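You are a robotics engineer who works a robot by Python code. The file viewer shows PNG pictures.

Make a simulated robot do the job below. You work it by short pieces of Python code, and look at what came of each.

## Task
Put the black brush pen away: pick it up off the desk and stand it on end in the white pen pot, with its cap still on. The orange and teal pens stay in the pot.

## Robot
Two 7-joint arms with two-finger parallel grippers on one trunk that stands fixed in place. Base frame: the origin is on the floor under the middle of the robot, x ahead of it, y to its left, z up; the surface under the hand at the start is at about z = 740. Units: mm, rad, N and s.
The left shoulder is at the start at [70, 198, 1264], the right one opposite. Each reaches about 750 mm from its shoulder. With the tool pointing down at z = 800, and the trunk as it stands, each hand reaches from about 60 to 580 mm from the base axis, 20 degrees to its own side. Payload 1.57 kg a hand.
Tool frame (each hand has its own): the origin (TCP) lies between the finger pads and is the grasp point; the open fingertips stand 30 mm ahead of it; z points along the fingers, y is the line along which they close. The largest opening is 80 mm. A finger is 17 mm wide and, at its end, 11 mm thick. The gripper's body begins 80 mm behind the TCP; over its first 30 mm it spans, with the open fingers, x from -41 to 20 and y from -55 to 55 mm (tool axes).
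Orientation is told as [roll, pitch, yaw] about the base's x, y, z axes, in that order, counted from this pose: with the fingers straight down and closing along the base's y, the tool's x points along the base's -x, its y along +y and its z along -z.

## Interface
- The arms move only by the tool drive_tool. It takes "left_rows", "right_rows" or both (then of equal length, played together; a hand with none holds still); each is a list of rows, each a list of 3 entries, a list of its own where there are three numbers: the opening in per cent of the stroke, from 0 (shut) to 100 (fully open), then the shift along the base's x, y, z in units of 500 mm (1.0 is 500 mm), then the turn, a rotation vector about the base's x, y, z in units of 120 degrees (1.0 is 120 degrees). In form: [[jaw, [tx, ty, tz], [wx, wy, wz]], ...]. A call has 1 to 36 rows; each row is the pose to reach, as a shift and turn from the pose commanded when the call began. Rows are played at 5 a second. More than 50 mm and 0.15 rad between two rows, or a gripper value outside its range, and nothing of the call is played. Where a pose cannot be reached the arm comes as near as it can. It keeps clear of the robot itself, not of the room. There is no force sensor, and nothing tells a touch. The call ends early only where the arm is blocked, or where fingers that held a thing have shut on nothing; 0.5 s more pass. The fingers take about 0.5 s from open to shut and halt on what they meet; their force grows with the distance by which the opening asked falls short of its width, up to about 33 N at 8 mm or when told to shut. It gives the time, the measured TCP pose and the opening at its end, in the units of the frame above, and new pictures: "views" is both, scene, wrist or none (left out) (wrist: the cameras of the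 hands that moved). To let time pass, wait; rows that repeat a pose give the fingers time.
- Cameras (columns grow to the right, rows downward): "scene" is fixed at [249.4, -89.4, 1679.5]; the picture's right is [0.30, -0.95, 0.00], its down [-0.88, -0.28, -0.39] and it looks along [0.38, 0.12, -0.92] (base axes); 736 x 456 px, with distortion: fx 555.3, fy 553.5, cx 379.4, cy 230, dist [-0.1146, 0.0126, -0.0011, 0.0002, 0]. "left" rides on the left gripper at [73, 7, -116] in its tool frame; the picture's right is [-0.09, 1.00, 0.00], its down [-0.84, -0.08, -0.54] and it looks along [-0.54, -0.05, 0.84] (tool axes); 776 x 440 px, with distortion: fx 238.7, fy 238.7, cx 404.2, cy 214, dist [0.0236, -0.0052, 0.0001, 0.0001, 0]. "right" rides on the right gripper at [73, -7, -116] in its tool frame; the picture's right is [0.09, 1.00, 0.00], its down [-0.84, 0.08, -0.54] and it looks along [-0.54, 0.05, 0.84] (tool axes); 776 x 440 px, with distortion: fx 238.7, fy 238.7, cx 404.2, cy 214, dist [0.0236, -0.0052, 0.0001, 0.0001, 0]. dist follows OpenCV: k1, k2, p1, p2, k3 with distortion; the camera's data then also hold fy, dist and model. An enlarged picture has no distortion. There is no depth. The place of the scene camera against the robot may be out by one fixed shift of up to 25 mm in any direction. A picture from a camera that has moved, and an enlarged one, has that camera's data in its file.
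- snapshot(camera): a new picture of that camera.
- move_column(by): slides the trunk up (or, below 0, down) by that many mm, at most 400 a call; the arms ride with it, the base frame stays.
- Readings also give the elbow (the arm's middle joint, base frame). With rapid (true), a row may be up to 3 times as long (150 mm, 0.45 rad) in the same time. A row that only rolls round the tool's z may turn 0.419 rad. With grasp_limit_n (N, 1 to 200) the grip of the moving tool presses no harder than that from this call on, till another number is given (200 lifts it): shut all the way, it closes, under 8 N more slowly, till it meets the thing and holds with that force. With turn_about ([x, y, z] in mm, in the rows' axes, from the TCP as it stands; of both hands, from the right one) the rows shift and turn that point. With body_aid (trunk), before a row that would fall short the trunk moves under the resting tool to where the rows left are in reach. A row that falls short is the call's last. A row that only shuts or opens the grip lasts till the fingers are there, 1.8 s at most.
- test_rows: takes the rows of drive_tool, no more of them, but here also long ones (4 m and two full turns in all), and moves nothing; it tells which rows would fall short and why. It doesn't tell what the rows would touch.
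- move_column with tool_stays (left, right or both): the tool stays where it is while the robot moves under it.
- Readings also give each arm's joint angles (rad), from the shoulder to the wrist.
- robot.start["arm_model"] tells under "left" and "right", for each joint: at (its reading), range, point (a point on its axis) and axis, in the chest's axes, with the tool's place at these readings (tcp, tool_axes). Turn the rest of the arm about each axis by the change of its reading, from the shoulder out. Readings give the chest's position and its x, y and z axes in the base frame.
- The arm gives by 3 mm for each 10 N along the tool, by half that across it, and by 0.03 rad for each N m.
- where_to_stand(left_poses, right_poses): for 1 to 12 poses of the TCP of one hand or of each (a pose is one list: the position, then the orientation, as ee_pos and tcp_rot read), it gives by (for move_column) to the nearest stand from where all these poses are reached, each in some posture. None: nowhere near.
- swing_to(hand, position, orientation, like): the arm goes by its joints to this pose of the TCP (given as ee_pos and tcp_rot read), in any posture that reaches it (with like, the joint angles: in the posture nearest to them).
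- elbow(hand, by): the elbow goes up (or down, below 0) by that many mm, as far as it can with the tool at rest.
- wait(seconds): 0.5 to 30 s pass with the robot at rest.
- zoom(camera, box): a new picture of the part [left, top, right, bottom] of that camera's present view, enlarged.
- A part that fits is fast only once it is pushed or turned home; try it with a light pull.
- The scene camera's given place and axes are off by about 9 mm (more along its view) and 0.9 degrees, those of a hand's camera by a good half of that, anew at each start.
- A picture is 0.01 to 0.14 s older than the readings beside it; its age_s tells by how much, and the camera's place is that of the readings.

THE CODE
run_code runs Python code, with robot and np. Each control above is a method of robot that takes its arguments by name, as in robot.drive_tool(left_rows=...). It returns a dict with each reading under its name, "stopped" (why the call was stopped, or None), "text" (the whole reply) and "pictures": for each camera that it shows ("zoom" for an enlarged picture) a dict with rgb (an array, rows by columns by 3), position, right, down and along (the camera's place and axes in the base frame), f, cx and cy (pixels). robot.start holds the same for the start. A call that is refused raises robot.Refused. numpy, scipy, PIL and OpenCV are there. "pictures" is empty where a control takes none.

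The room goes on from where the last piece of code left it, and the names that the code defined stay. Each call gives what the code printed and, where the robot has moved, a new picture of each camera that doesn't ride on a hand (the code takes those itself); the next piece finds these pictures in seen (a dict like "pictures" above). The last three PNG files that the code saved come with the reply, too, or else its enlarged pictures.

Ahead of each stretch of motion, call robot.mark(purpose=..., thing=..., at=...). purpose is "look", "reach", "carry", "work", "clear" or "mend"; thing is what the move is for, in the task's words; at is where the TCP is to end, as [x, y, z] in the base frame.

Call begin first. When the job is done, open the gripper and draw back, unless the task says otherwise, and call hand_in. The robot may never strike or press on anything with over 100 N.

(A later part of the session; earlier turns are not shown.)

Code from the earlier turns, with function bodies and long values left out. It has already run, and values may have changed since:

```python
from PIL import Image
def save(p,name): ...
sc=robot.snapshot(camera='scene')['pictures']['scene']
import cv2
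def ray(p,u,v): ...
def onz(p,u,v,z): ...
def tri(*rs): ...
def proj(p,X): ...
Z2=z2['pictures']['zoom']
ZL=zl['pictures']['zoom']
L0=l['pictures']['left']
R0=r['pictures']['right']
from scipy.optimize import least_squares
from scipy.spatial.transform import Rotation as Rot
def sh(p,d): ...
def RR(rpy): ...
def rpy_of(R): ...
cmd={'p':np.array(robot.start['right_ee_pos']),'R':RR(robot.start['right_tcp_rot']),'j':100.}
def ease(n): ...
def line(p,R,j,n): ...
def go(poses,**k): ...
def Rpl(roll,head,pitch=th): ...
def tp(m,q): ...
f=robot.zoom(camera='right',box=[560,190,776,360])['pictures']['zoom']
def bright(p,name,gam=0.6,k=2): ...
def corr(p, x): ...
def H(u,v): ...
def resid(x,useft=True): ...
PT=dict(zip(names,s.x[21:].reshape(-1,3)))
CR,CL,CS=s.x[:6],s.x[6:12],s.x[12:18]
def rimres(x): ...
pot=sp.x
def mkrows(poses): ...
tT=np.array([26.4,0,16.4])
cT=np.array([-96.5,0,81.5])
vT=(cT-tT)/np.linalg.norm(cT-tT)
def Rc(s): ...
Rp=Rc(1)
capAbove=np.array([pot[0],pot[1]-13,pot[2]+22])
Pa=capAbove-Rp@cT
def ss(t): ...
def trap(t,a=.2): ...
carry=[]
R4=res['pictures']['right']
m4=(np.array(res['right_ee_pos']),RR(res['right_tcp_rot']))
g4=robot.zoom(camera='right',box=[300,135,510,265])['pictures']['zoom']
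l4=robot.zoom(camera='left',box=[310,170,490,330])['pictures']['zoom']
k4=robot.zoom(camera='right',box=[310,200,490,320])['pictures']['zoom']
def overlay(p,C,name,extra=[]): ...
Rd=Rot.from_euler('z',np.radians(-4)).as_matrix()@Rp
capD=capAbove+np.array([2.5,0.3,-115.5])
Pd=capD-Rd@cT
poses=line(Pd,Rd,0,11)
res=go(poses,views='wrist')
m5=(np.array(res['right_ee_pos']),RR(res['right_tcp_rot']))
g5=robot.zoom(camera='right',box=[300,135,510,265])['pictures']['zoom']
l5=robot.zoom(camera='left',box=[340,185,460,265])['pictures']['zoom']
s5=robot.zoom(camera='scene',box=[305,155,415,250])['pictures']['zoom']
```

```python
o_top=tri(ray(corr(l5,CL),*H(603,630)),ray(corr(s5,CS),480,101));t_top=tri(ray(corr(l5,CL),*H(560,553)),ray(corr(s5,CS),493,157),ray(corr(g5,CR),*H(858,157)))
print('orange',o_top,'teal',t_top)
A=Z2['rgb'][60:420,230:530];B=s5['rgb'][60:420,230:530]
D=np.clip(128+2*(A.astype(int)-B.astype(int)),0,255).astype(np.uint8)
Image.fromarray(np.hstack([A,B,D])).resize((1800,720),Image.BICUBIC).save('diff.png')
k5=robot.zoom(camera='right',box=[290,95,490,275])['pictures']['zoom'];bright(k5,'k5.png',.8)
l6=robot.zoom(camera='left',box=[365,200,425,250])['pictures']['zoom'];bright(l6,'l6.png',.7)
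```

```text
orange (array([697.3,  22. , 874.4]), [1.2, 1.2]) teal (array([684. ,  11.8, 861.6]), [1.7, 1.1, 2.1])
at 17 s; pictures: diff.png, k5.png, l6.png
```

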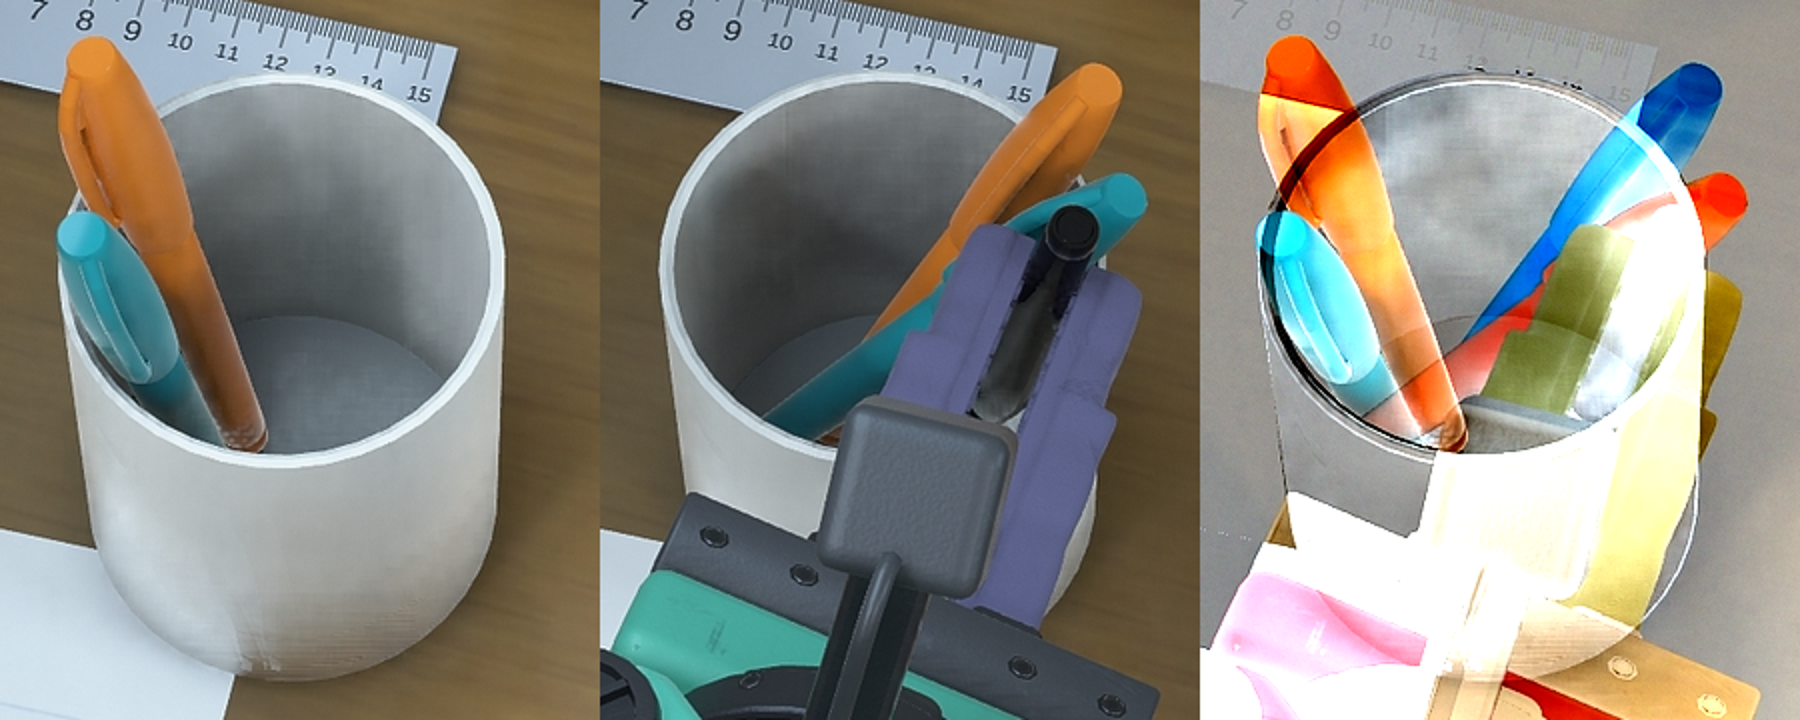

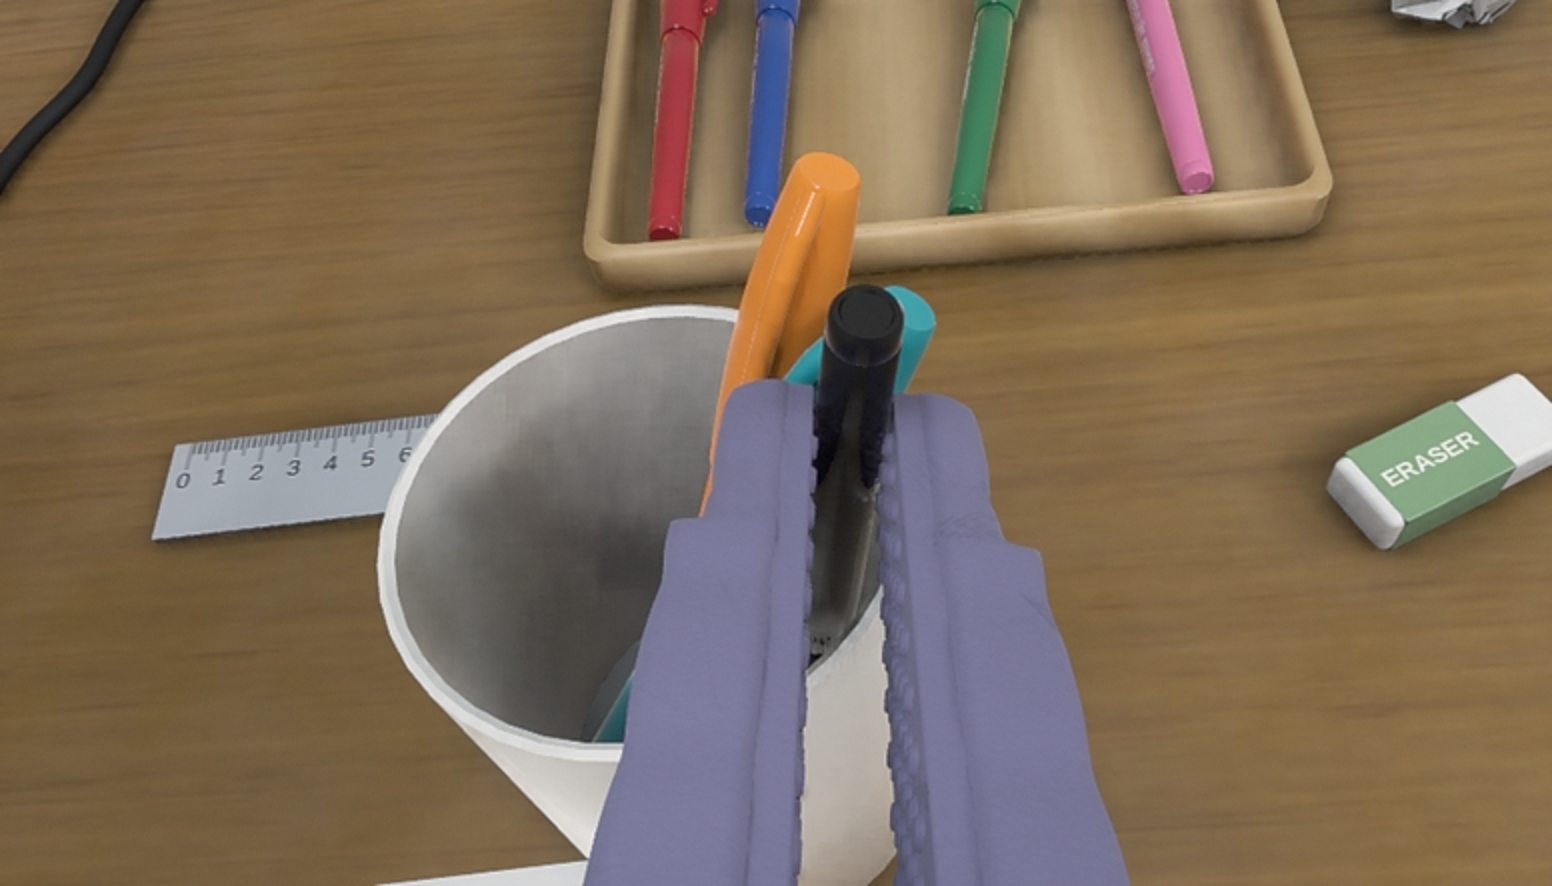

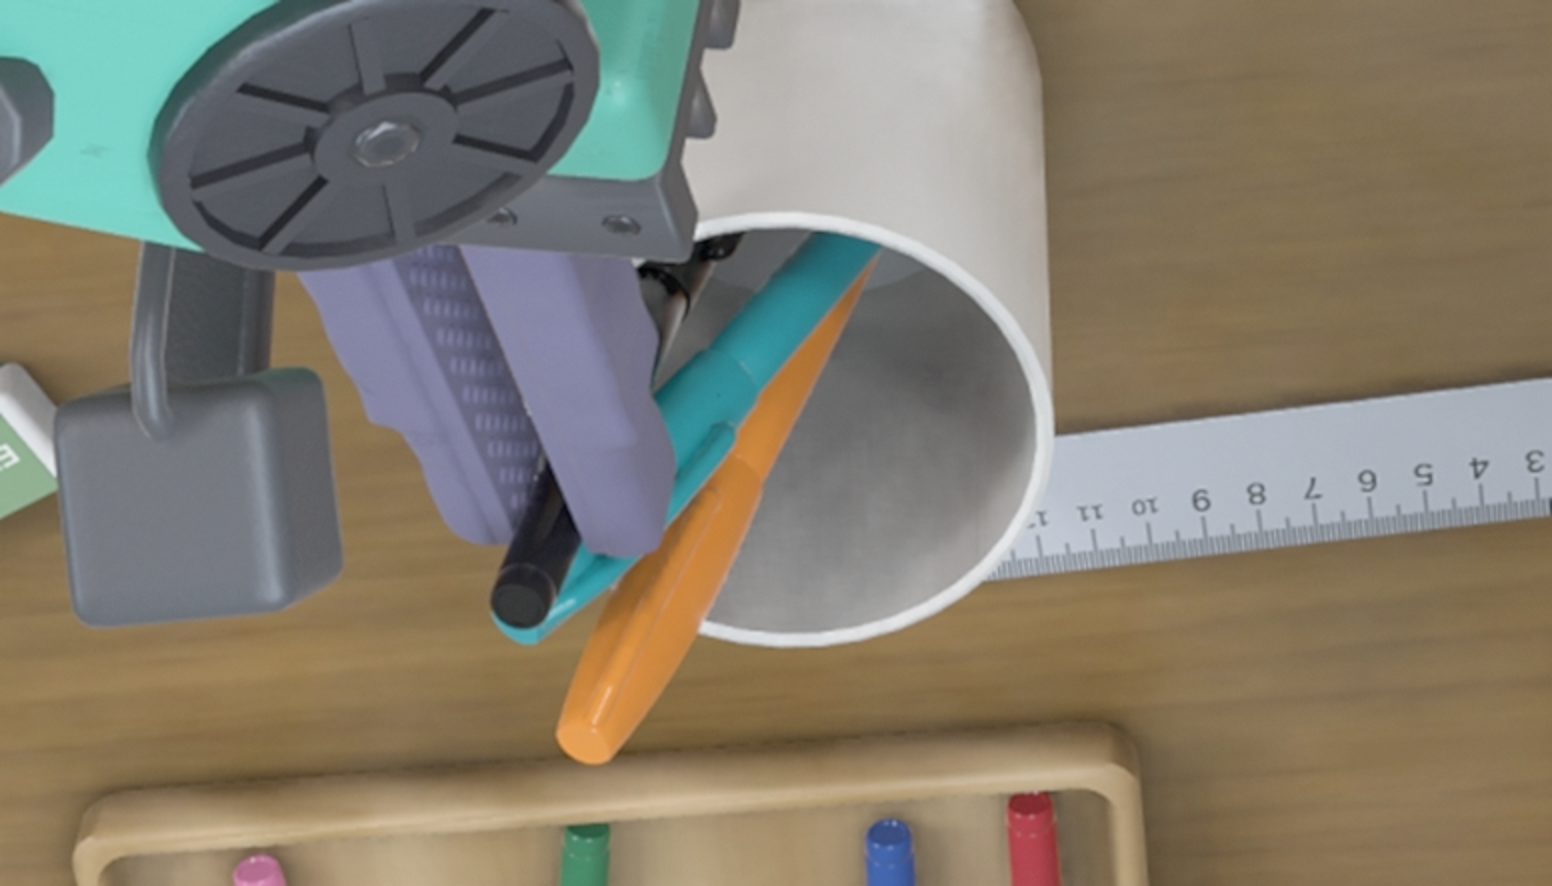

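```python
ax=PT['cap']-PT['tail'];Lp=np.linalg.norm(ax);ax/=Lp
sj=(PT['junc']-PT['tail'])@ax;scl=(PT['clip']-PT['tail'])@ax;rcl=np.linalg.norm(PT['clip']-PT['tail']-scl*ax)
print(Lp,sj,scl,rcl)
MP={'top':np.array([0,0,0.]),'junc':np.array([0,0,sj-Lp]),'tail':np.array([0,0,-Lp]),'clip':np.array([rcl,0,scl-Lp])}
def fitpen(obs,x0,floor=745.5):
    def rs(x):
        R=Rot.from_rotvec(x[3:]).as_matrix();r=[[((x[:3]+R@MP['tail'])[2]-floor)/1.5]]
        for n,p,C,uv,sg in obs:
            o,dd=ray(corr(p,C),*uv)
            if n=='axis':
                nn=np.cross(dd,R[:,2]);r.append([(x[:3]-o)@nn/np.linalg.norm(nn)/sg])
            elif n=='clipline':
                nn=np.cross(dd,R[:,2]);r.append([(x[:3]+R[:,0]*9.5-o)@nn/np.linalg.norm(nn)/sg])
            else: r.append(np.cross(x[:3]+R@MP[n]-o,dd)/sg)
        return np.concatenate(r)
    best=min((least_squares(rs,np.r_[x0,0,0,a_]) for a_ in (1.,2.,3.,-2.)),key=lambda s:s.cost)
    x=best.x;R=Rot.from_rotvec(x[3:]).as_matrix()
    print(' cost',round(best.cost,1),'top',x[:3].round(1),'tail',(x[:3]+R@MP['tail']).round(1),'axis',R[:,2],'clip',R[:,0],'lean',np.degrees(np.arccos(R[2,2])).round(1))
    return x[:3],R
O0=fitpen([('top',ZL,CL,(437,352),1),('top',Z2,CS,(275,88),1),('top',f,CR,(677,403),1),('junc',Z2,CS,(311,178),1),('tail',Z2,CS,(352,282),1),('clip',Z2,CS,(283,168),1.5),('clip',ZL,CL,(424,272),1.5),('axis',f,CR,(565,240),1)],[677,88,881])
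T0=fitpen([('top',ZL,CL,(406,286),1),('top',Z2,CS,(270,176),1),('axis',Z2,CS,(322,272),1),('clip',Z2,CS,(299,246),1),('clip',ZL,CL,(384,219),1.5),('axis',f,CR,(645,240),1),('axis',f,CR,(740,350),1),('axis',ZL,CL,(394,225),1)],[644,80,881])
O1=fitpen([('top',l6,CL,H(585,742),1),('top',s5,CS,(480,101),1),('top',k5,CR,H(828,173),1.5),('junc',l6,CL,H(735,474),1),('axis',s5,CS,(385,222),1),('clip',s5,CS,(413,176),1.5),('clip',l6,CL,H(712,490),1.5),('clipline',k5,CR,H(755,320),1.5),('clipline',l6,CL,H(650,610),1)],[697,22,874])
T1=fitpen([('top',l6,CL,H(520,622),1),('top',s5,CS,(493,157),1),('top',k5,CR,H(905,310),1.5),('junc',l6,CL,H(730,375),1),('axis',s5,CS,(325,272),1),('axis',l6,CL,H(845,240),1),('clip',l6,CL,H(722,434),1),('clip',s5,CS,(407,193),2)],[684,12,862])
for n,A_,B_ in (('orange',O0,O1),('teal',T0,T1)):
    print(n,'axis change',np.degrees(np.arccos(A_[1][:,2]@B_[1][:,2])).round(1),'full',np.degrees(Rot.from_matrix(A_[1]@B_[1].T).as_rotvec()).round(1),np.degrees(Rot.from_matrix(A_[1]@B_[1].T).magnitude()).round(1),'centre moved',np.linalg.norm(A_[0]-69*A_[1][:,2]-B_[0]+69*B_[1][:,2]).round(1))
```

```text
138.15549680989926 80.41877429520126 93.85460744247918 8.909092254335944
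 cost 1.5 top [676.4  89.4 881.3] tail [672.7  65.2 745.3] axis [0.027 0.176 0.984] clip [-0.824  0.561 -0.078] lean 10.2
 cost 0.7 top [643.   80.5 881.4] tail [660.9  66.  745.1] axis [-0.13   0.105  0.986] clip [-0.886 -0.458 -0.068] lean 9.6
 cost 7.3 top [698.   21.8 873.4] tail [677.4  70.1 745.5] axis [ 0.149 -0.349  0.925] clip [-0.874  0.391  0.288] lean 22.3
 cost 5.1 top [684.6  12.7 861.1] tail [665.5  85.1 745.1] axis [ 0.138 -0.524  0.84 ] clip [-0.171  0.823  0.542] lean 32.8
orange axis change 31.5 full [-31.3  -6.5  -7.3] 32.8 centre moved 34.2
teal axis change 40.9 full [-25.6 -34.8 103.2] 111.9 centre moved 35.1
at 17 s; pictures: none, as the robot has not moved
```

```python
AM=robot.start['arm_model']
def fk(q,side='right',ch=np.array([4.,0.,1263.]),CA=np.array([[1,0,-.0026],[0,1,0],[.0026,0,1.]]).T):
    M=AM[side];R=np.eye(3);t=np.zeros(3);pts=[];axs=[]
    for i in range(7):
        a_=np.array(M['axis'][i]);p_=np.array(M['point'][i])
        pts.append(R@p_+t);axs.append(R@a_)
        Ri=Rot.from_rotvec(a_/np.linalg.norm(a_)*(q[i]-M['at'][i])).as_matrix()
        t=t+R@(p_-Ri@p_);R=R@Ri
    return ch+CA@(R@np.array(M['tcp'])+t),CA@R@np.array(M['tool_axes']).T,ch+np.array(pts)@CA.T,np.array(axs)@CA.T
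def swivel(pts):
    S,E,W=pts[1],pts[3],pts[5];n=(W-S)/np.linalg.norm(W-S)
    dn=np.array([0,0,-1.]);dn-=n*(dn@n);dn/=np.linalg.norm(dn)
    return np.degrees(np.arctan2((E-S)@np.cross(dn,n),(E-S)@dn))
QS=[[1.775,1.117,-1.55,1.803,-1.436,1.747,-2.442],[1.204,0.637,-1.792,1.295,-2.347,0.866,-1.805],[1.075,0.466,-1.778,0.937,-2.325,0.689,-1.887],[1.354,0.213,-1.712,1.211,-2.855,0.894,1.707],[1.183,-0.195,-2.1,0.557,-2.885,0.672,2.093]]
for q in QS:
    p,R,pts,_=fk(q);print(p.round(1),rpy_of(R),'elbow',pts[3].round(0),'wrist',pts[5].round(0),round(np.linalg.norm(pts[5]-pts[1])),'swivel',swivel(pts).round(0))
def step_ik(q,p,R,side='right',lim=False,**k):
    q=np.array(q,float);rg=np.array(AM[side]['range'])
    for it in range(30):
        pc,Rc_,pts,axs=fk(q,side,**k)
        e_=np.r_[(p-pc)/1000,.3*Rot.from_matrix(R@Rc_.T).as_rotvec()]
        if np.linalg.norm(e_)<1e-5:break
        J=np.vstack([np.cross(axs,(pc-pts)/1000).T,.3*axs.T])
        dq=J.T@np.linalg.solve(J@J.T+1e-5*np.eye(6),e_)
        if lim:
            bad=((q+dq<rg[:,0])&(dq<0))|((q+dq>rg[:,1])&(dq>0))
            if bad.any():
                J[:,bad]=0;dq=J.T@np.linalg.solve(J@J.T+1e-5*np.eye(6),e_)
        q+=dq*min(1,.2/np.abs(dq).max())
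    return q,np.linalg.norm(e_)*1000
q=QS[3];p4,R4_,_,_=fk(q);p5,R5_,_,_=fk(QS[4])
for s_ in np.linspace(0,1,6)[1:]:
    q,e_=step_ik(q,p4+s_*(p5-p4),Rot.from_rotvec(s_*Rot.from_matrix(R5_@R4_.T).as_rotvec()).as_matrix()@R4_,lim=True);print(q,e_,swivel(fk(q)[2]).round(0))
```

```text
[ 397.8 -207.2 1135.3] [-0.    -0.002 -0.001] elbow [ 202. -410. 1291.] wrist [ 397. -207. 1345.] 337 swivel 88.0
[ 530.9 -180.1  829.8] [-0.005 -0.524 -0.255] elbow [ 271. -325. 1180.] wrist [ 430. -152. 1012.] 441 swivel 103.0
[ 548.4 -183.1  773. ] [ 0.002 -0.528 -0.265] elbow [ 275. -286. 1146.] wrist [ 446. -156.  954.] 488 swivel 106.0
[637.8  17.8 984.1] [-0.366  1.051  2.824] elbow [ 314. -224. 1206.] wrist [ 453.   -1. 1082.] 467 swivel 101.0
[639.5  19.1 868.2] [-0.383  1.055  2.742] elbow [ 288. -126. 1159.] wrist [453.  13. 964.] 529 swivel 135.0
[ 1.376  0.14  -1.839  1.127 -2.851  0.861  1.833] 2.152576713873631e-05 109.0
[ 1.373  0.059 -1.949  1.028 -2.846  0.828  1.942] 2.6437851443356525e-05 116.0
[ 1.345 -0.025 -2.04   0.908 -2.842  0.789  2.03 ] 4.316871653988785e-05 122.0
[ 1.289 -0.114 -2.114  0.757 -2.837  0.74   2.092] 0.00011496730013097591 129.0
[ 1.197 -0.215 -2.168  0.543 -2.834  0.663  2.12 ] 0.0012020293956945302 139.0
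at 17 s; pictures: none, as the robot has not moved
```

```python
PC=np.array([668.5,52.5]);RZ=839.6
sS=np.arange(1.5,138,2.5)
rS=np.interp(sS,[0,5,10,20,30,40,50,57,58,138],[3.9,4.7,5.5,6.6,7.1,7.1,6.8,6.3,5.65,4.6])
sC=np.arange(2,46,2.5);oC=np.interp(sC,[0,10,20,44],[2.5,8,10,9.8])
PENP=np.vstack([np.c_[0*sS,0*sS,-sS],np.c_[oC,0*sC,-sC]]);PENR=np.r_[rS,2.3+0*sC]
def sph(P): return P[0]+PENP@P[1].T,PENR
tt=np.linspace(0,2*np.pi,160,endpoint=False)
RIM=(np.vstack([np.c_[PC[0]+38.4*np.cos(tt),PC[1]+38.4*np.sin(tt),RZ-1.3-dz+0*tt] for dz in (0,4,8)]),np.full(480,1.4))
def boxes(w):
    B=[]
    for sg in (1,-1):
        for z0,z1,thk,hw in ((0,30,11,8.5),(-30,0,16,9),(-60,-30,19,10),(-80,-60,23,12)):
            B.append((np.array([0,sg*(w/2+thk/2),(z0+z1)/2]),np.array([hw,thk/2,(z1-z0)/2])))
    B.append((np.array([-10.5,0,-95]),np.array([30.5,55,15])))
    return B
def hand_d(p,R,w,S):
    X=(S[0]-p)@R;m=1e9
    for c_,h_ in boxes(w):
        q=np.abs(X-c_)-h_
        m=min(m,(np.linalg.norm(np.maximum(q,0),axis=1)+np.minimum(q.max(1),0)-S[1]).min())
    return m
def ss_d(A,B): return (np.linalg.norm(A[0][:,None]-B[0][None],axis=2)-A[1][:,None]-B[1][None]).min()
def pot_d(P):
    X,r_=sph(P);ins=X[:,2]<RZ
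    return min((37-np.linalg.norm(X[ins,:2]-PC,axis=1)-r_[ins]).min(),ss_d((X,r_),RIM))
def dirv(az,ln): az,ln=np.radians([az,ln]);return np.array([np.sin(ln)*np.cos(az),np.sin(ln)*np.sin(az),np.cos(ln)])
def penpose(tail,az,ln,clipaz):
    a_=dirv(az,ln);c_=dirv(clipaz,90);c_-=a_*(c_@a_);c_/=np.linalg.norm(c_)
    return np.array(tail,float)+Lp*a_,np.stack([c_,np.cross(a_,c_),a_],1)
def blackpose(bot,az,ln,clipaz=90):
    a_=-dirv(az,ln);c_=dirv(clipaz,90);c_-=a_*(c_@a_);c_/=np.linalg.norm(c_)
    return np.array(bot,float),np.stack([c_,np.cross(a_,c_),a_],1)
def grip(P,head,pd,s_,dep):
    z=dirv(head,90+pd);a_=P[1][:,2]
    x=a_-z*(a_@z);x/=np.linalg.norm(x);R=np.stack([x,np.cross(z,x),z],1)
    return P[0]-s_*a_-z*(30-dep),R
def carry_to(G,A,B):
    D=B[1]@A[1].T;return B[0]+D@(G[0]-A[0]),D@G[1]
SH=np.array([70.7,-198,1263.6-200])
def wd(G): return np.linalg.norm(G[0]-210*G[1][:,2]-SH)
def hp(R): return np.degrees([np.arctan2(R[1,2],R[0,2]),-np.arcsin(R[2,2])]).round(0)
OT=penpose([678,61,745.5],65,9.5,146);TT=penpose([659,62,745.5],132,9.5,197)
BK=blackpose([660.5,45,745.5],222,11.5)
print('pot gaps',pot_d(OT),pot_d(TT),pot_d(BK),'now',pot_d(O1),pot_d(T1),'orig',pot_d(O0),pot_d(T0),'O-T',ss_d(sph(O1),sph(T1)),ss_d(sph(OT),sph(TT)),ss_d(sph(OT),sph(T1)),'B-T',ss_d(sph(BK),sph(T1)),ss_d(sph(BK),sph(TT)))
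for nm,A_,B_,oth,ss_ in (('orange',O1,OT,T1,(6,10,14)),('teal',T1,TT,OT,(4,8,12))):
  print(nm)
  for head in (-25,-15,-5,5,20):
    for pd in (35,45,55):
      row=[]
      for s_ in ss_:
        G=grip(A_,head,pd,s_,7);G2=carry_to(G,A_,B_)
        row.append([round(hand_d(*G,22,S)) for S in (RIM,sph(oth),sph(BK))]+[round(hand_d(*G2,24,S)) for S in (RIM,sph(oth),sph(BK))])
      print(head,pd,'wr',round(wd(G)),round(wd(G2)),hp(G2[1]),'clip',round(abs(G[1][:,1]@A_[1][:,0]),2),row)
```

```text
pot gaps 2.1374071376802974 0.2563766777982215 1.8415830958631294 now -0.09141477617980653 0.39385662633598306 orig -0.3986726091831043 -0.8127705454572767 O-T -1.1064207271608382 10.08256574262543 -0.6622118321727148 B-T 12.58079815805496 4.7646680293668835
orange
-25 35 wr 550 635 [-42.  15.] clip 0.1 [[15, -6, 1, 25, 32, 40], [11, -9, -3, 21, 30, 38], [7, -10, -5, 17, 27, 37]]
-25 45 wr 561 647 [-47.  24.] clip 0.15 [[15, -7, 8, 24, 34, 39], [11, -9, 5, 20, 31, 38], [7, -10, 1, 16, 29, 36]]
-25 55 wr 577 661 [-52.  33.] clip 0.21 [[15, -8, 15, 24, 36, 39], [11, -9, 12, 20, 33, 38], [7, -10, 9, 16, 31, 36]]
-15 35 wr 524 604 [-34.  19.] clip 0.05 [[15, -6, 3, 25, 31, 39], [11, -9, -1, 21, 28, 38], [7, -10, -5, 17, 26, 37]]
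-15 45 wr 539 620 [-40.  27.] clip 0.02 [[15, -6, 12, 24, 32, 40], [11, -9, 8, 20, 29, 38], [7, -10, 4, 16, 27, 37]]
-15 55 wr 560 640 [-46.  36.] clip 0.09 [[15, -6, 18, 24, 34, 39], [11, -9, 15, 20, 32, 38], [7, -10, 12, 16, 29, 36]]
-5 35 wr 502 576 [-27.  23.] clip 0.19 [[15, -4, 6, 24, 30, 36], [11, -8, 3, 20, 27, 34], [7, -9, -1, 17, 25, 33]]
-5 45 wr 521 597 [-33.  31.] clip 0.12 [[15, -4, 15, 24, 31, 39], [11, -8, 11, 20, 28, 37], [7, -9, 7, 16, 26, 36]]
-5 55 wr 546 622 [-40.  39.] clip 0.03 [[15, -5, 21, 24, 33, 40], [11, -8, 18, 20, 30, 38], [7, -10, 15, 16, 28, 37]]
5 35 wr 487 552 [-19.  27.] clip 0.33 [[15, -3, 12, 24, 30, 33], [11, -7, 9, 20, 27, 31], [7, -7, 7, 16, 24, 30]]
5 45 wr 508 577 [-26.  35.] clip 0.25 [[15, -3, 18, 24, 30, 36], [11, -6, 15, 20, 27, 35], [7, -8, 11, 16, 25, 33]]
5 55 wr 536 606 [-35.  43.] clip 0.14 [[15, -4, 25, 24, 32, 40], [11, -7, 22, 20, 29, 38], [7, -9, 19, 16, 26, 37]]
20 35 wr 479 526 [-8. 34.] clip 0.53 [[15, -1, 14, 24, 30, 30], [11, -5, 10, 20, 27, 28], [8, -5, 7, 16, 25, 26]]
20 45 wr 501 556 [-16.  42.] clip 0.44 [[15, -1, 23, 24, 29, 34], [11, -4, 20, 20, 27, 32], [7, -6, 16, 16, 24, 31]]
20 55 wr 531 590 [-26.  49.] clip 0.32 [[15, -2, 30, 24, 30, 37], [11, -4, 27, 20, 28, 35], [7, -7, 25, 16, 25, 34]]
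teal
-25 35 wr 536 481 [58. 14.] clip 0.68 [[7, 27, -5, 28, 16, 0], [3, 24, -6, 24, 14, -4], [-1, 22, -6, 20, 13, -8]]
-25 45 wr 547 465 [52. 22.] clip 0.62 [[6, 29, -2, 27, 18, 6], [2, 26, -6, 23, 16, 2], [-2, 23, -8, 19, 15, -1]]
-25 55 wr 563 458 [45. 30.] clip 0.54 [[5, 31, 4, 26, 18, 11], [1, 28, 1, 22, 17, 8], [-2, 26, -3, 18, 16, 4]]
-15 35 wr 510 500 [65. 19.] clip 0.77 [[6, 30, 2, 27, 14, 4], [3, 27, 1, 23, 13, 0], [-1, 25, -1, 19, 12, -4]]
-15 45 wr 524 482 [58. 27.] clip 0.7 [[6, 31, 2, 27, 16, 10], [2, 28, -1, 23, 14, 6], [-2, 26, -3, 19, 13, 2]]
-15 55 wr 545 472 [50. 34.] clip 0.62 [[5, 33, 7, 26, 16, 14], [1, 30, 4, 22, 15, 11], [-2, 27, 0, 18, 14, 7]]
-5 35 wr 489 521 [71. 24.] clip 0.84 [[6, 34, 4, 27, 12, 8], [3, 31, 4, 23, 11, 4], [-1, 28, 4, 19, 10, 0]]
-5 45 wr 507 501 [64. 32.] clip 0.78 [[5, 34, 8, 26, 14, 13], [2, 31, 5, 22, 12, 10], [-1, 29, 4, 19, 11, 6]]
-5 55 wr 531 488 [55. 38.] clip 0.7 [[5, 35, 11, 26, 15, 18], [1, 32, 7, 22, 13, 14], [-2, 29, 4, 18, 12, 11]]
5 35 wr 474 544 [78. 30.] clip 0.9 [[6, 33, 2, 27, 11, 14], [2, 30, -2, 23, 10, 11], [-1, 28, -2, 19, 9, 8]]
5 45 wr 494 522 [69. 37.] clip 0.85 [[5, 33, 10, 26, 12, 17], [1, 30, 8, 22, 11, 14], [-1, 28, 5, 18, 10, 10]]
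5 55 wr 522 505 [59. 43.] clip 0.76 [[5, 34, 15, 26, 13, 21], [1, 31, 12, 22, 11, 18], [-2, 29, 9, 18, 10, 15]]
20 35 wr 465 579 [89. 39.] clip 0.97 [[6, 32, 6, 26, 10, 18], [2, 29, 2, 22, 9, 14], [0, 26, -1, 18, 8, 11]]
20 45 wr 487 553 [78. 45.] clip 0.92 [[5, 32, 13, 26, 11, 25], [1, 29, 9, 22, 10, 22], [-1, 26, 6, 18, 9, 19]]
20 55 wr 516 532 [66. 50.] clip 0.84 [[5, 32, 20, 26, 12, 26], [1, 30, 17, 22, 10, 23], [-2, 27, 14, 18, 8, 20]]
at 17 s; pictures: none, as the robot has not moved
```

```python
for head in (20,28,35,42,50):
    for pd in (20,30,40):
      row=[]
      for s_,dep in ((4,6),(7,6),(7,3)):
        G=grip(O1,head,pd,s_,dep);G2=carry_to(G,O1,OT);Gs=(G[0]-G[1][:,1]*2,G[1])
        row.append([round(hand_d(*Gs,21,S)) for S in (RIM,sph(T1),sph(BK),sph(O1))])
      print(head,pd,'wr',round(wd(G)),round(wd(G2)),hp(G2[1]),'clip',round((G[1][:,1]@O1[1][:,0]),2),row)
for u_ in ((557,212),(590,220)):
    for v_ in ((249,147),(196,168)):
        print('lamp',u_,v_,tri(ray(corr(L0,CL),*u_),ray(corr(sc,CS),*v_)))
def ik_sw(p,R,sw,dz,q0):
    ch=np.array([4.,0,1263+dz])
    def rs(q):
        pc,Rc_,pts,_=fk(q,ch=ch);return np.r_[p-pc,300*Rot.from_matrix(R@Rc_.T).as_rotvec(),.2*(swivel(pts)-sw)]
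    s_=least_squares(rs,q0);return s_.x,round(s_.cost,1),fk(s_.x,ch=ch)[2]
def blackhand(B,head):
    a_=-B[1][:,2]
    from scipy.optimize import brentq
    pd=brentq(lambda pd:dirv(head,90+pd)@(-a_)-vT[2],0,60)
    z=dirv(head,90+pd);x=a_-z*(a_@z);x/=np.linalg.norm(x);R=np.stack([x,np.cross(z,x),z],1)
    return B[0]-R@cT,R
Go=grip(O1,33,30,6,5);Gt=grip(T1,3,48,6,7)
for dz in (-110,-140):
  for nm,G in (('now',(cmd['p']+[-14,10,18],cmd['R'])),('black-8',blackhand(BK,-8)),('black-3',blackhand(BK,-3)),('black3',blackhand(BK,3)),('o1',Go),('o2',carry_to(Go,O1,OT)),('t1',Gt),('t2',carry_to(Gt,T1,TT))):
    for sw in (70,100,130):
        q,cst,pts=ik_sw(*G,sw,dz,QS[3])
        seg=pts[3]+np.linspace(0,1,30)[:,None]*(pts[5]-pts[3])
        print(dz,nm,sw,q.round(2),cst,'elbow',pts[3].round(0),'wrist',pts[5].round(0),'toL',round(np.linalg.norm(seg-[377,48,1208+dz],axis=1).min()))
```

```text
20 20 wr 457 491 [ 2. 22.] clip -0.63 [[19, -1, 3, 3], [16, -4, 0, 2], [16, -4, 1, 2]]
20 30 wr 466 511 [-4. 30.] clip -0.56 [[18, 0, 12, 3], [15, -3, 9, 2], [16, -3, 10, 2]]
20 40 wr 485 538 [-12.  38.] clip -0.49 [[18, 1, 21, 3], [15, -2, 18, 2], [16, -2, 18, 3]]
28 20 wr 460 482 [ 9. 26.] clip -0.72 [[19, 0, 5, 3], [16, -3, 3, 2], [16, -3, 3, 2]]
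28 30 wr 469 503 [ 2. 34.] clip -0.66 [[18, 1, 14, 3], [15, -1, 11, 2], [16, -1, 11, 2]]
28 40 wr 488 532 [-5. 42.] clip -0.59 [[18, 2, 22, 3], [15, -1, 19, 2], [16, -1, 19, 3]]
35 20 wr 468 479 [15. 29.] clip -0.79 [[19, 1, 7, 3], [16, -1, 4, 2], [17, -1, 4, 2]]
35 30 wr 476 501 [ 9. 38.] clip -0.74 [[18, 2, 15, 3], [15, 0, 12, 2], [16, 0, 12, 3]]
35 40 wr 494 530 [ 0. 46.] clip -0.67 [[18, 3, 23, 3], [15, 0, 20, 2], [17, 0, 20, 3]]
42 20 wr 481 481 [22. 33.] clip -0.86 [[19, 3, 9, 3], [16, 1, 7, 2], [17, 1, 7, 2]]
42 30 wr 488 502 [15. 41.] clip -0.81 [[18, 3, 15, 3], [15, 1, 13, 2], [17, 1, 13, 3]]
42 40 wr 504 531 [ 6. 49.] clip -0.75 [[18, 4, 23, 3], [15, 2, 20, 2], [17, 2, 20, 3]]
50 20 wr 499 489 [30. 36.] clip -0.92 [[19, 5, 12, 2], [16, 3, 11, 2], [17, 3, 11, 2]]
50 30 wr 505 510 [23. 45.] clip -0.88 [[18, 5, 16, 3], [15, 3, 14, 2], [17, 3, 14, 2]]
50 40 wr 518 537 [14. 53.] clip -0.83 [[18, 5, 22, 3], [15, 3, 20, 2], [17, 3, 20, 3]]
lamp (557, 212) (249, 147) (array([ 376.5,   84.5, 1345.9]), [69.4, 69.4])
lamp (557, 212) (196, 168) (array([ 507.4,  254.1, 1089.1]), [40.7, 40.7])
lamp (590, 220) (249, 147) (array([ 343.5,   52.6, 1399.3]), [69.2, 69.2])
lamp (590, 220) (196, 168) (array([ 418.9,  164.5, 1251.4]), [48.6, 48.6])
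-110 now 70 [ 1.03  0.19 -1.23  1.28 -3.13  1.06  1.42] 0.0 elbow [ 290. -220. 1032.] wrist [442.  25. 982.] toL 131
-110 now 100 [ 1.36  0.16 -1.7   1.22 -2.85  1.02  1.75] 0.0 elbow [ 316. -210. 1098.] wrist [442.  25. 982.] toL 123
-110 now 130 [ 1.65 -0.02 -2.15  1.16 -2.56  0.91  2.05] 0.0 elbow [ 321. -170. 1158.] wrist [442.  25. 982.] toL 107
-110 black-8 70 [ 0.98  0.05 -1.31  1.18 -3.4   1.21  1.65] 0.0 elbow [ 283. -184. 1019.] wrist [422.  62. 938.] toL 148
-110 black-8 100 [ 1.27 -0.   -1.73  1.1  -3.05  1.22  1.92] 0.0 elbow [ 308. -169. 1074.] wrist [422.  62. 938.] toL 131
-110 black-8 130 [ 1.51 -0.17 -2.17  1.01 -2.67  1.14  2.17] 0.0 elbow [ 311. -132. 1123.] wrist [422.  62. 938.] toL 106
-110 black-3 70 [ 0.96  0.13 -1.31  1.27 -3.4   1.13  1.6 ] 0.0 elbow [ 281. -204. 1015.] wrist [419.  42. 935.] toL 158
-110 black-3 100 [ 1.27  0.08 -1.75  1.19 -3.09  1.16  1.9 ] 0.0 elbow [ 309. -189. 1075.] wrist [419.  42. 935.] toL 143
-110 black-3 130 [ 1.53 -0.11 -2.18  1.12 -2.75  1.1   2.19] 0.0 elbow [ 316. -148. 1128.] wrist [419.  42. 935.] toL 119
-110 black3 70 [ 0.94  0.22 -1.3   1.35 -3.39  1.02  1.55] 0.0 elbow [ 276. -226. 1012.] wrist [418.  19. 931.] toL 169
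-110 black3 100 [ 1.27  0.16 -1.76  1.29 -3.14  1.07  1.88] 0.0 elbow [ 309. -212. 1075.] wrist [418.  19. 931.] toL 158
-110 black3 130 [ 1.55 -0.03 -2.19  1.22 -2.86  1.04  2.21] 0.0 elbow [ 319. -168. 1132.] wrist [418.  19. 931.] toL 135
-110 o1 70 [ 1.67  0.08 -2.39  0.88 -2.39  0.    1.94] 122.5 elbow [ 322. -198. 1158.] wrist [523. -87. 983.] toL 196
-110 o1 100 [ 1.68  0.06 -2.4   0.88 -2.45  0.    2.02] 48.2 elbow [ 322. -195. 1160.] wrist [524. -87. 984.] toL 195
-110 o1 130 [ 1.68  0.05 -2.42  0.88 -2.5   0.01  2.09] 7.9 elbow [ 322. -192. 1161.] wrist [526. -87. 985.] toL 194
-110 o2 70 [ 1.15 -0.11 -1.06  0.73 -2.9   0.86  0.67] 0.0 elbow [ 300. -147. 1064.] wrist [ 500.   59. 1016.] toL 104
-110 o2 100 [ 1.36 -0.12 -1.57  0.64 -2.49  0.76  0.87] 0.0 elbow [ 310. -141. 1103.] wrist [ 500.   59. 1016.] toL 96
-110 o2 130 [ 1.56 -0.22 -2.17  0.56 -1.94  0.61  1.01] 0.0 elbow [ 309. -120. 1134.] wrist [ 500.   59. 1016.] toL 84
-110 t1 70 [ 1.17  0.   -1.04  0.69 -2.65  0.96  1.36] 0.0 elbow [ 307. -174. 1070.] wrist [ 528.    8. 1029.] toL 139
-110 t1 100 [ 1.4  -0.   -1.63  0.61 -2.13  0.81  1.5 ] 0.0 elbow [ 317. -170. 1109.] wrist [ 528.    8. 1029.] toL 135
-110 t1 130 [ 1.61 -0.11 -2.35  0.58 -1.43  0.62  1.55] 0.0 elbow [ 317. -150. 1143.] wrist [ 528.    8. 1029.] toL 125
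-110 t2 70 [ 1.18  0.2  -1.26  0.98 -4.65 -0.73  2.31] 0.0 elbow [ 305. -221. 1066.] wrist [ 568.  -90. 1018.] toL 217
-110 t2 100 [ 1.38  0.2  -1.63  0.94 -4.23 -0.58  2.22] 0.0 elbow [ 316. -221. 1105.] wrist [ 568.  -90. 1018.] toL 215
-110 t2 130 [ 1.55  0.11 -1.98  0.83 -3.67 -0.53  1.96] 0.0 elbow [ 322. -200. 1137.] wrist [ 568.  -90. 1018.] toL 205
-140 now 70 [ 1.07  0.21 -1.2   1.34 -3.07  1.11  1.38] 0.0 elbow [ 294. -225. 1012.] wrist [442.  25. 982.] toL 108
-140 now 100 [ 1.43  0.19 -1.68  1.28 -2.79  1.06  1.71] 0.0 elbow [ 318. -217. 1084.] wrist [442.  25. 982.] toL 103
-140 now 130 [ 1.73  0.01 -2.14  1.22 -2.49  0.93  2.01] 0.0 elbow [ 320. -178. 1148.] wrist [442.  25. 982.] toL 92
-140 black-8 70 [ 1.02  0.09 -1.29  1.27 -3.34  1.27  1.59] 0.0 elbow [ 289. -193.  998.] wrist [422.  62. 938.] toL 125
-140 black-8 100 [ 1.33  0.04 -1.72  1.18 -2.99  1.26  1.88] 0.0 elbow [ 313. -179. 1061.] wrist [422.  62. 938.] toL 111
-140 black-8 130 [ 1.6  -0.14 -2.15  1.1  -2.61  1.16  2.15] 0.0 elbow [ 315. -140. 1116.] wrist [422.  62. 938.] toL 89
-140 black-3 70 [ 1.    0.16 -1.29  1.35 -3.33  1.19  1.55] 0.0 elbow [ 286. -212.  995.] wrist [419.  42. 935.] toL 134
-140 black-3 100 [ 1.34  0.11 -1.73  1.28 -3.03  1.2   1.86] 0.0 elbow [ 314. -199. 1061.] wrist [419.  42. 935.] toL 122
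-140 black-3 130 [ 1.62 -0.07 -2.16  1.2  -2.7   1.12  2.16] 0.0 elbow [ 319. -157. 1120.] wrist [419.  42. 935.] toL 102
-140 black3 70 [ 0.98  0.25 -1.28  1.43 -3.32  1.07  1.49] 0.0 elbow [ 281. -234.  991.] wrist [418.  19. 931.] toL 144
-140 black3 100 [ 1.34  0.2  -1.74  1.37 -3.07  1.1   1.83] 0.0 elbow [ 313. -221. 1061.] wrist [418.  19. 931.] toL 136
-140 black3 130 [ 1.64  0.   -2.17  1.31 -2.8   1.05  2.17] 0.0 elbow [ 321. -176. 1124.] wrist [418.  19. 931.] toL 119
-140 o1 70 [ 1.11  0.32 -1.2   0.88 -1.89  0.41  0.28] 0.0 elbow [ 295. -252. 1023.] wrist [526. -87. 985.] toL 211
-140 o1 100 [ 1.42  0.33 -1.9   0.88 -1.29  0.15  0.3 ] 0.0 elbow [ 312. -253. 1079.] wrist [526. -87. 985.] toL 209
-140 o1 130 [ 1.8   0.04 -2.49  0.96 -2.47  0.    2.16] 11.4 elbow [ 319. -190. 1159.] wrist [526. -87. 985.] toL 189
-140 o2 70 [ 1.19 -0.07 -1.08  0.8  -2.84  0.93  0.66] 0.0 elbow [ 305. -155. 1044.] wrist [ 500.   59. 1016.] toL 94
-140 o2 100 [ 1.43 -0.08 -1.58  0.72 -2.42  0.82  0.87] 0.0 elbow [ 315. -151. 1089.] wrist [ 500.   59. 1016.] toL 90
-140 o2 130 [ 1.65 -0.19 -2.17  0.65 -1.9   0.65  1.  ] 0.0 elbow [ 312. -128. 1126.] wrist [ 500.   59. 1016.] toL 80
-140 t1 70 [ 1.22  0.03 -1.05  0.76 -2.6   1.03  1.36] 0.0 elbow [ 311. -182. 1050.] wrist [ 528.    8. 1029.] toL 134
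-140 t1 100 [ 1.46  0.04 -1.64  0.68 -2.1   0.87  1.51] 0.0 elbow [ 320. -179. 1095.] wrist [ 528.    8. 1029.] toL 132
-140 t1 130 [ 1.69 -0.08 -2.32  0.66 -1.44  0.66  1.56] 0.0 elbow [ 319. -158. 1134.] wrist [ 528.    8. 1029.] toL 125
-140 t2 70 [ 1.22  0.24 -7.54  1.06  1.6  -0.77  2.4 ] 0.0 elbow [ 308. -231. 1046.] wrist [ 568.  -90. 1018.] toL 216
-140 t2 100 [ 1.45  0.25 -1.65  1.03 -4.25 -0.59  2.31] 0.0 elbow [ 318. -232. 1091.] wrist [ 568.  -90. 1018.] toL 216
-140 t2 130 [ 1.64  0.15 -2.01  0.92 -3.66 -0.53  2.03] 0.0 elbow [ 322. -209. 1128.] wrist [ 568.  -90. 1018.] toL 207
at 17 s; pictures: none, as the robot has not moved
```

```python
Go=grip(O1,45,32,5,6);Gt=grip(T1,3,48,6,7)
dz=-280
for sw in (80,130):
  q=np.array(QS[3])
  for nm,G in (('now',(cmd['p']+[-14,10,25],cmd['R'])),('black5',blackhand(BK,5)),('o1',Go),('o2',carry_to(Go,O1,OT)),('t1',Gt),('t2',carry_to(Gt,T1,TT))):
        q,cst,pts=ik_sw(*G,sw,dz,[1.5,.3,-1.6,1,-1,.7,0])
        seg=pts[3]+np.linspace(0,1,30)[:,None]*(pts[5]-pts[3])
        print(dz,nm,sw,q.round(2),cst,'elbow',pts[3].round(0),'wrist',pts[5].round(0),'toL',round(np.linalg.norm(seg[:,:2]-[305,190],axis=1).min()))
def black_of(G):
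    a_=G[1]@vT;c_=-G[1][:,1];return tp(G,cT),np.stack([c_,np.cross(a_,c_),a_],1)
for sft in ([-14,10,25],[-14,16,25],[-12,12,25],[-16,16,25]):
    B_=black_of((cmd['p']+sft+np.array([-2,0,0]),cmd['R']));print(sft,pot_d(B_),ss_d(sph(B_),sph(T1)))
lrows=[[100,(s_*np.array([-75,90,0])/500).tolist(),[0,0,0]] for s_ in ease(7)]
poses=line(cmd['p']+[-13,13,25],cmd['R'],0,7)
print(robot.test_rows(left_rows=lrows,right_rows=mkrows(poses))['text'])
save(robot.snapshot(camera='left')['pictures']['left'],'l7.png')
```

```text
-280 now 80 [ 1.43  0.25 -1.22  1.41 -2.71  1.3   1.28] 0.0 elbow [ 318. -235.  958.] wrist [442.  25. 989.] toL 214
-280 black5 80 [ 1.32  0.35 -1.28  1.61 -2.93  1.21  1.34] 0.0 elbow [ 309. -259.  930.] wrist [418.  11. 930.] toL 212
-280 o1 80 [ 1.5   0.38 -1.49  0.85 -1.19  0.64 -0.1 ] 0.0 elbow [ 312. -265.  969.] wrist [ 557. -117.  993.] toL 393
-280 o2 80 [ 1.58 -0.05 -1.16  0.64 -2.2   1.07  0.25] 0.0 elbow [ 319. -160.  996.] wrist [ 526.   34. 1040.] toL 265
-280 t1 80 [ 1.55  0.07 -1.18  0.78 -2.3   1.23  1.33] 0.0 elbow [ 322. -189.  988.] wrist [ 528.    8. 1029.] toL 286
-280 t2 80 [ 1.58  0.25 -1.6   0.71 -0.86  0.9  -1.12] 0.0 elbow [ 320. -232.  984.] wrist [ 568.  -90. 1018.] toL 373
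-280 now 130 [ 2.05  0.12 -2.04  1.32 -2.13  0.95  1.72] 0.0 elbow [ 299. -204. 1089.] wrist [442.  25. 989.] toL 214
-280 black5 130 [ 1.99  0.16 -2.06  1.52 -2.51  1.01  1.94] 0.0 elbow [ 305. -214. 1072.] wrist [418.  11. 930.] toL 212
-280 o1 130 [ 1.99  0.27 -2.52  1.18  0.47  0.26 -0.94] 0.0 elbow [ 303. -250. 1063.] wrist [ 557. -117.  993.] toL 389
-280 o2 130 [ 1.97 -0.12 -2.33  0.64 -0.99  0.72  0.26] 0.0 elbow [ 305. -148. 1061.] wrist [ 526.   34. 1040.] toL 261
-280 t1 130 [ 1.98 -0.02 -2.26  0.74 -1.24  0.85  1.4 ] 0.0 elbow [ 307. -172. 1065.] wrist [ 528.    8. 1029.] toL 282
-280 t2 130 [ 1.98  0.16 -2.53  0.98  0.32  0.67 -1.55] 0.0 elbow [ 309. -222. 1061.] wrist [ 568.  -90. 1018.] toL 368
[-14, 10, 25] 10.4596782077142 8.826419626331766
[-14, 16, 25] 14.157966263100588 7.399515585912308
[-12, 12, 25] 13.254326950496568 6.364466059079487
[-16, 16, 25] 12.428686351059872 9.349614816858224
every row is in reach
at 17 s; pictures: scene, l7.png
```

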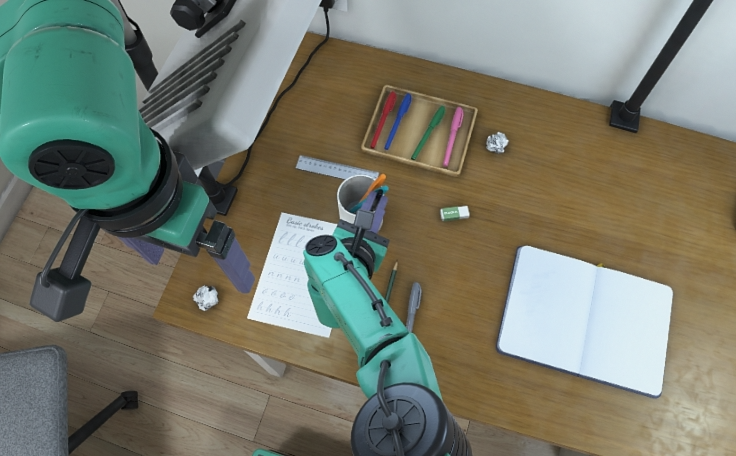

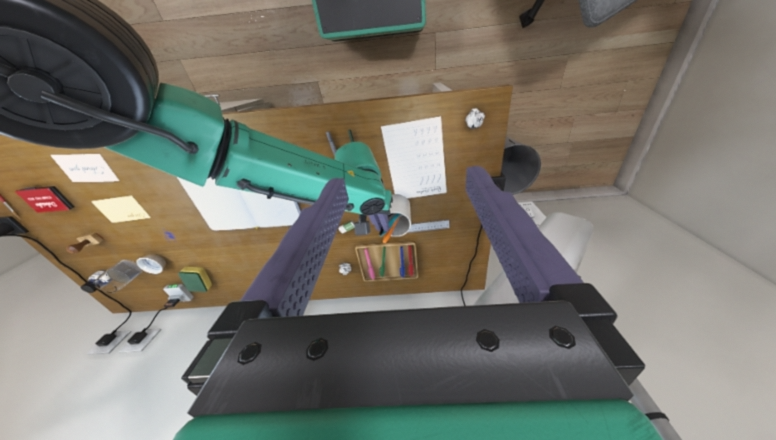

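```python
Pl=cmd['p']+np.array([-15,15,25.])
robot.mark(purpose='mend',thing='orange and teal pens, tipped across the pot: make room to set them back',at=Pl.round(0).tolist())
lrows=[[100,(s_*np.array([-70,70,0])/500).tolist(),[0,0,0]] for s_ in ease(7)]
res=go(line(Pl,cmd['R'],0,7),left_rows=lrows,views='wrist')
save(res['pictures']['right'],'r7.png');save(res['pictures']['left'],'l7.png')
s7=robot.zoom(camera='scene',box=[305,155,415,250])['pictures']['zoom'];save(s7,'s7.png')
L7=res['pictures']['left']
```

```text
time: 19.2
left_ee_pos: [306.8, 171.3, 1239.0]
left_tcp_rot: [0.002, 0.003, -0.001]
left_width: 80.1
left_joint angles: [2.091, 1.096, -1.497, 2.0, -1.108, 1.944, -2.14]
left_elbow: [190.4, 406.1, 1332.2]
right_ee_pos: [626.0, 35.1, 891.7]
right_tcp_rot: [-0.379, 1.051, 2.746]
right_width: 8.7
right_joint angles: [1.292, -0.136, -2.105, 0.803, -2.833, 0.813, 2.098]
right_elbow: [302.4, -139.1, 1183.7]
left joints allow a turn about the tool's z of: [0.873, -5.236]
right joints allow a turn about the tool's z of: [0.873, -5.236]
trunk travel left (down, up): [-838.0, 102.0]
chest position: [3.1, 1.6, 1263.5]
chest axes: [[1.0, 0.0, -0.0026], [0.0, 1.0, -0.001], [0.0026, 0.001, 1.0]]
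stopped None cmd [627.041  34.814 892.232] [-0.377  1.053  2.74 ]
at 19 s; pictures: scene, r7.png, l7.png, s7.png
```

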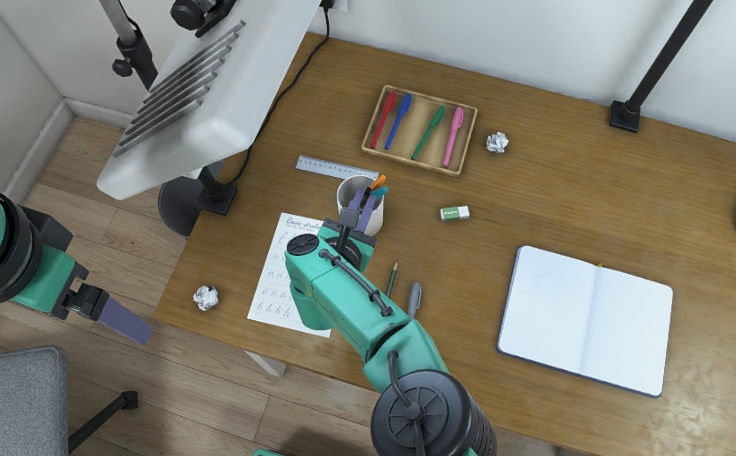

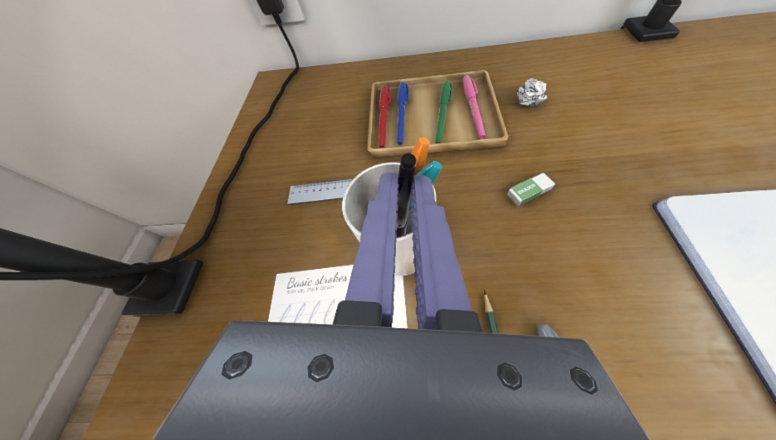

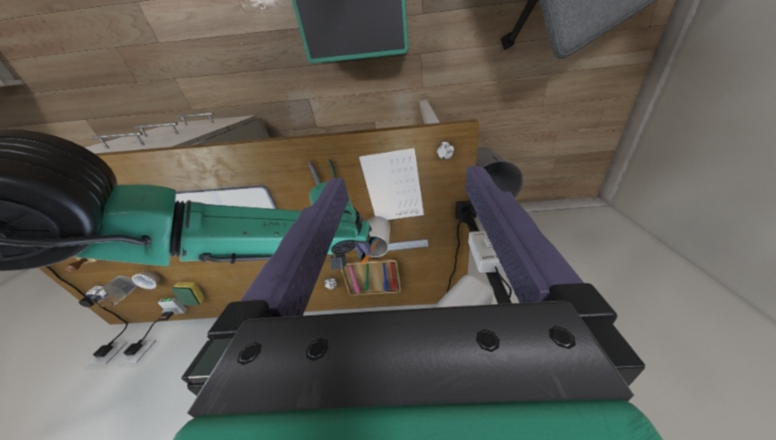

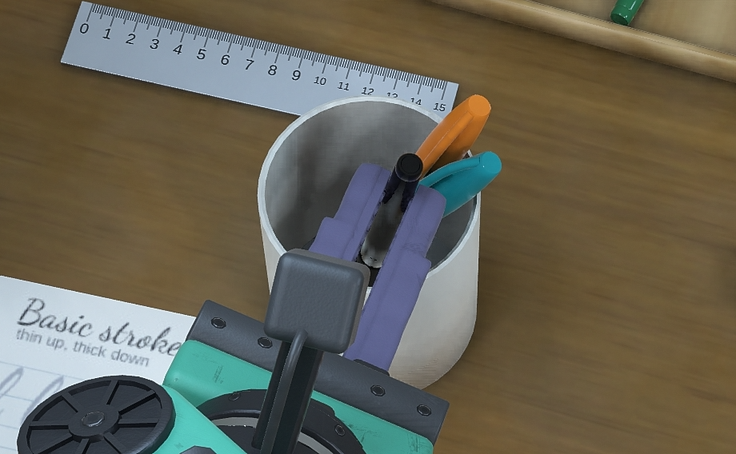

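```python
for u_ in ((557,212),(590,220)):
    for v_ in ((97,185),(118,199)):
        X,e_=tri(ray(corr(L0,CL),*u_),ray(corr(sc,CS),*v_));print('lamp',u_,v_,X,e_,proj(corr(L7,CL),X))
print('chair',tri(ray(L7,560,55),ray(R0,712,68)))
```

```text
lamp (557, 212) (97, 185) [ 427.4  238.9 1191.2] [12.7, 12.7] [[479.698 280.903]]
lamp (557, 212) (118, 199) [ 424.   226.6 1187.4] [0.4, 0.4] [[466.75  276.454]]
lamp (590, 220) (97, 185) [ 430.1  251.6 1193.6] [1.0, 1.0] [[492.927 283.843]]
lamp (590, 220) (118, 199) [ 411.3  216.9 1219. ] [9.7, 9.7] [[464.334 294.352]]
chair (array([270.1, 677. , 424.9]), [2.0, 2.0])
at 19 s; pictures: none, as the robot has not moved
```

```python
res=robot.move_column(by=-320,tool_stays='right');print(res['text'],res['stopped'])
s8=robot.zoom(camera='scene',box=[305,155,415,250])['pictures']['zoom'];save(s8,'s8.png')
k8=robot.zoom(camera='right',box=[290,115,510,285])['pictures']['zoom'];overlay(k8,CR,'k8.png')
L8=robot.snapshot(camera='left')['pictures']['left'];save(L8,'l8.png')
```

```text
time: 24.4
left_ee_pos: [306.1, 172.1, 919.7]
left_tcp_rot: [0.002, 0.003, -0.001]
left_width: 80.1
left_joint angles: [2.115, 1.096, -1.522, 1.998, -1.101, 1.937, -2.145]
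left_elbow: [184.3, 404.8, 1017.4]
right_ee_pos: [627.4, 35.2, 893.2]
right_tcp_rot: [-0.373, 1.05, 2.743]
right_width: 8.7
right_joint angles: [2.014, 0.182, -1.847, 1.302, -2.15, 1.061, 1.555]
right_elbow: [301.7, -216.6, 1044.1]
trunk travel left (down, up): [-518.0, 422.0]
chest position: [2.6, 1.2, 944.2]
chest axes: [[1.0, 0.0, -0.0027], [0.0, 1.0, -0.001], [0.0027, 0.001, 1.0]] None
at 24 s; pictures: scene, s8.png, k8.png, l8.png
```

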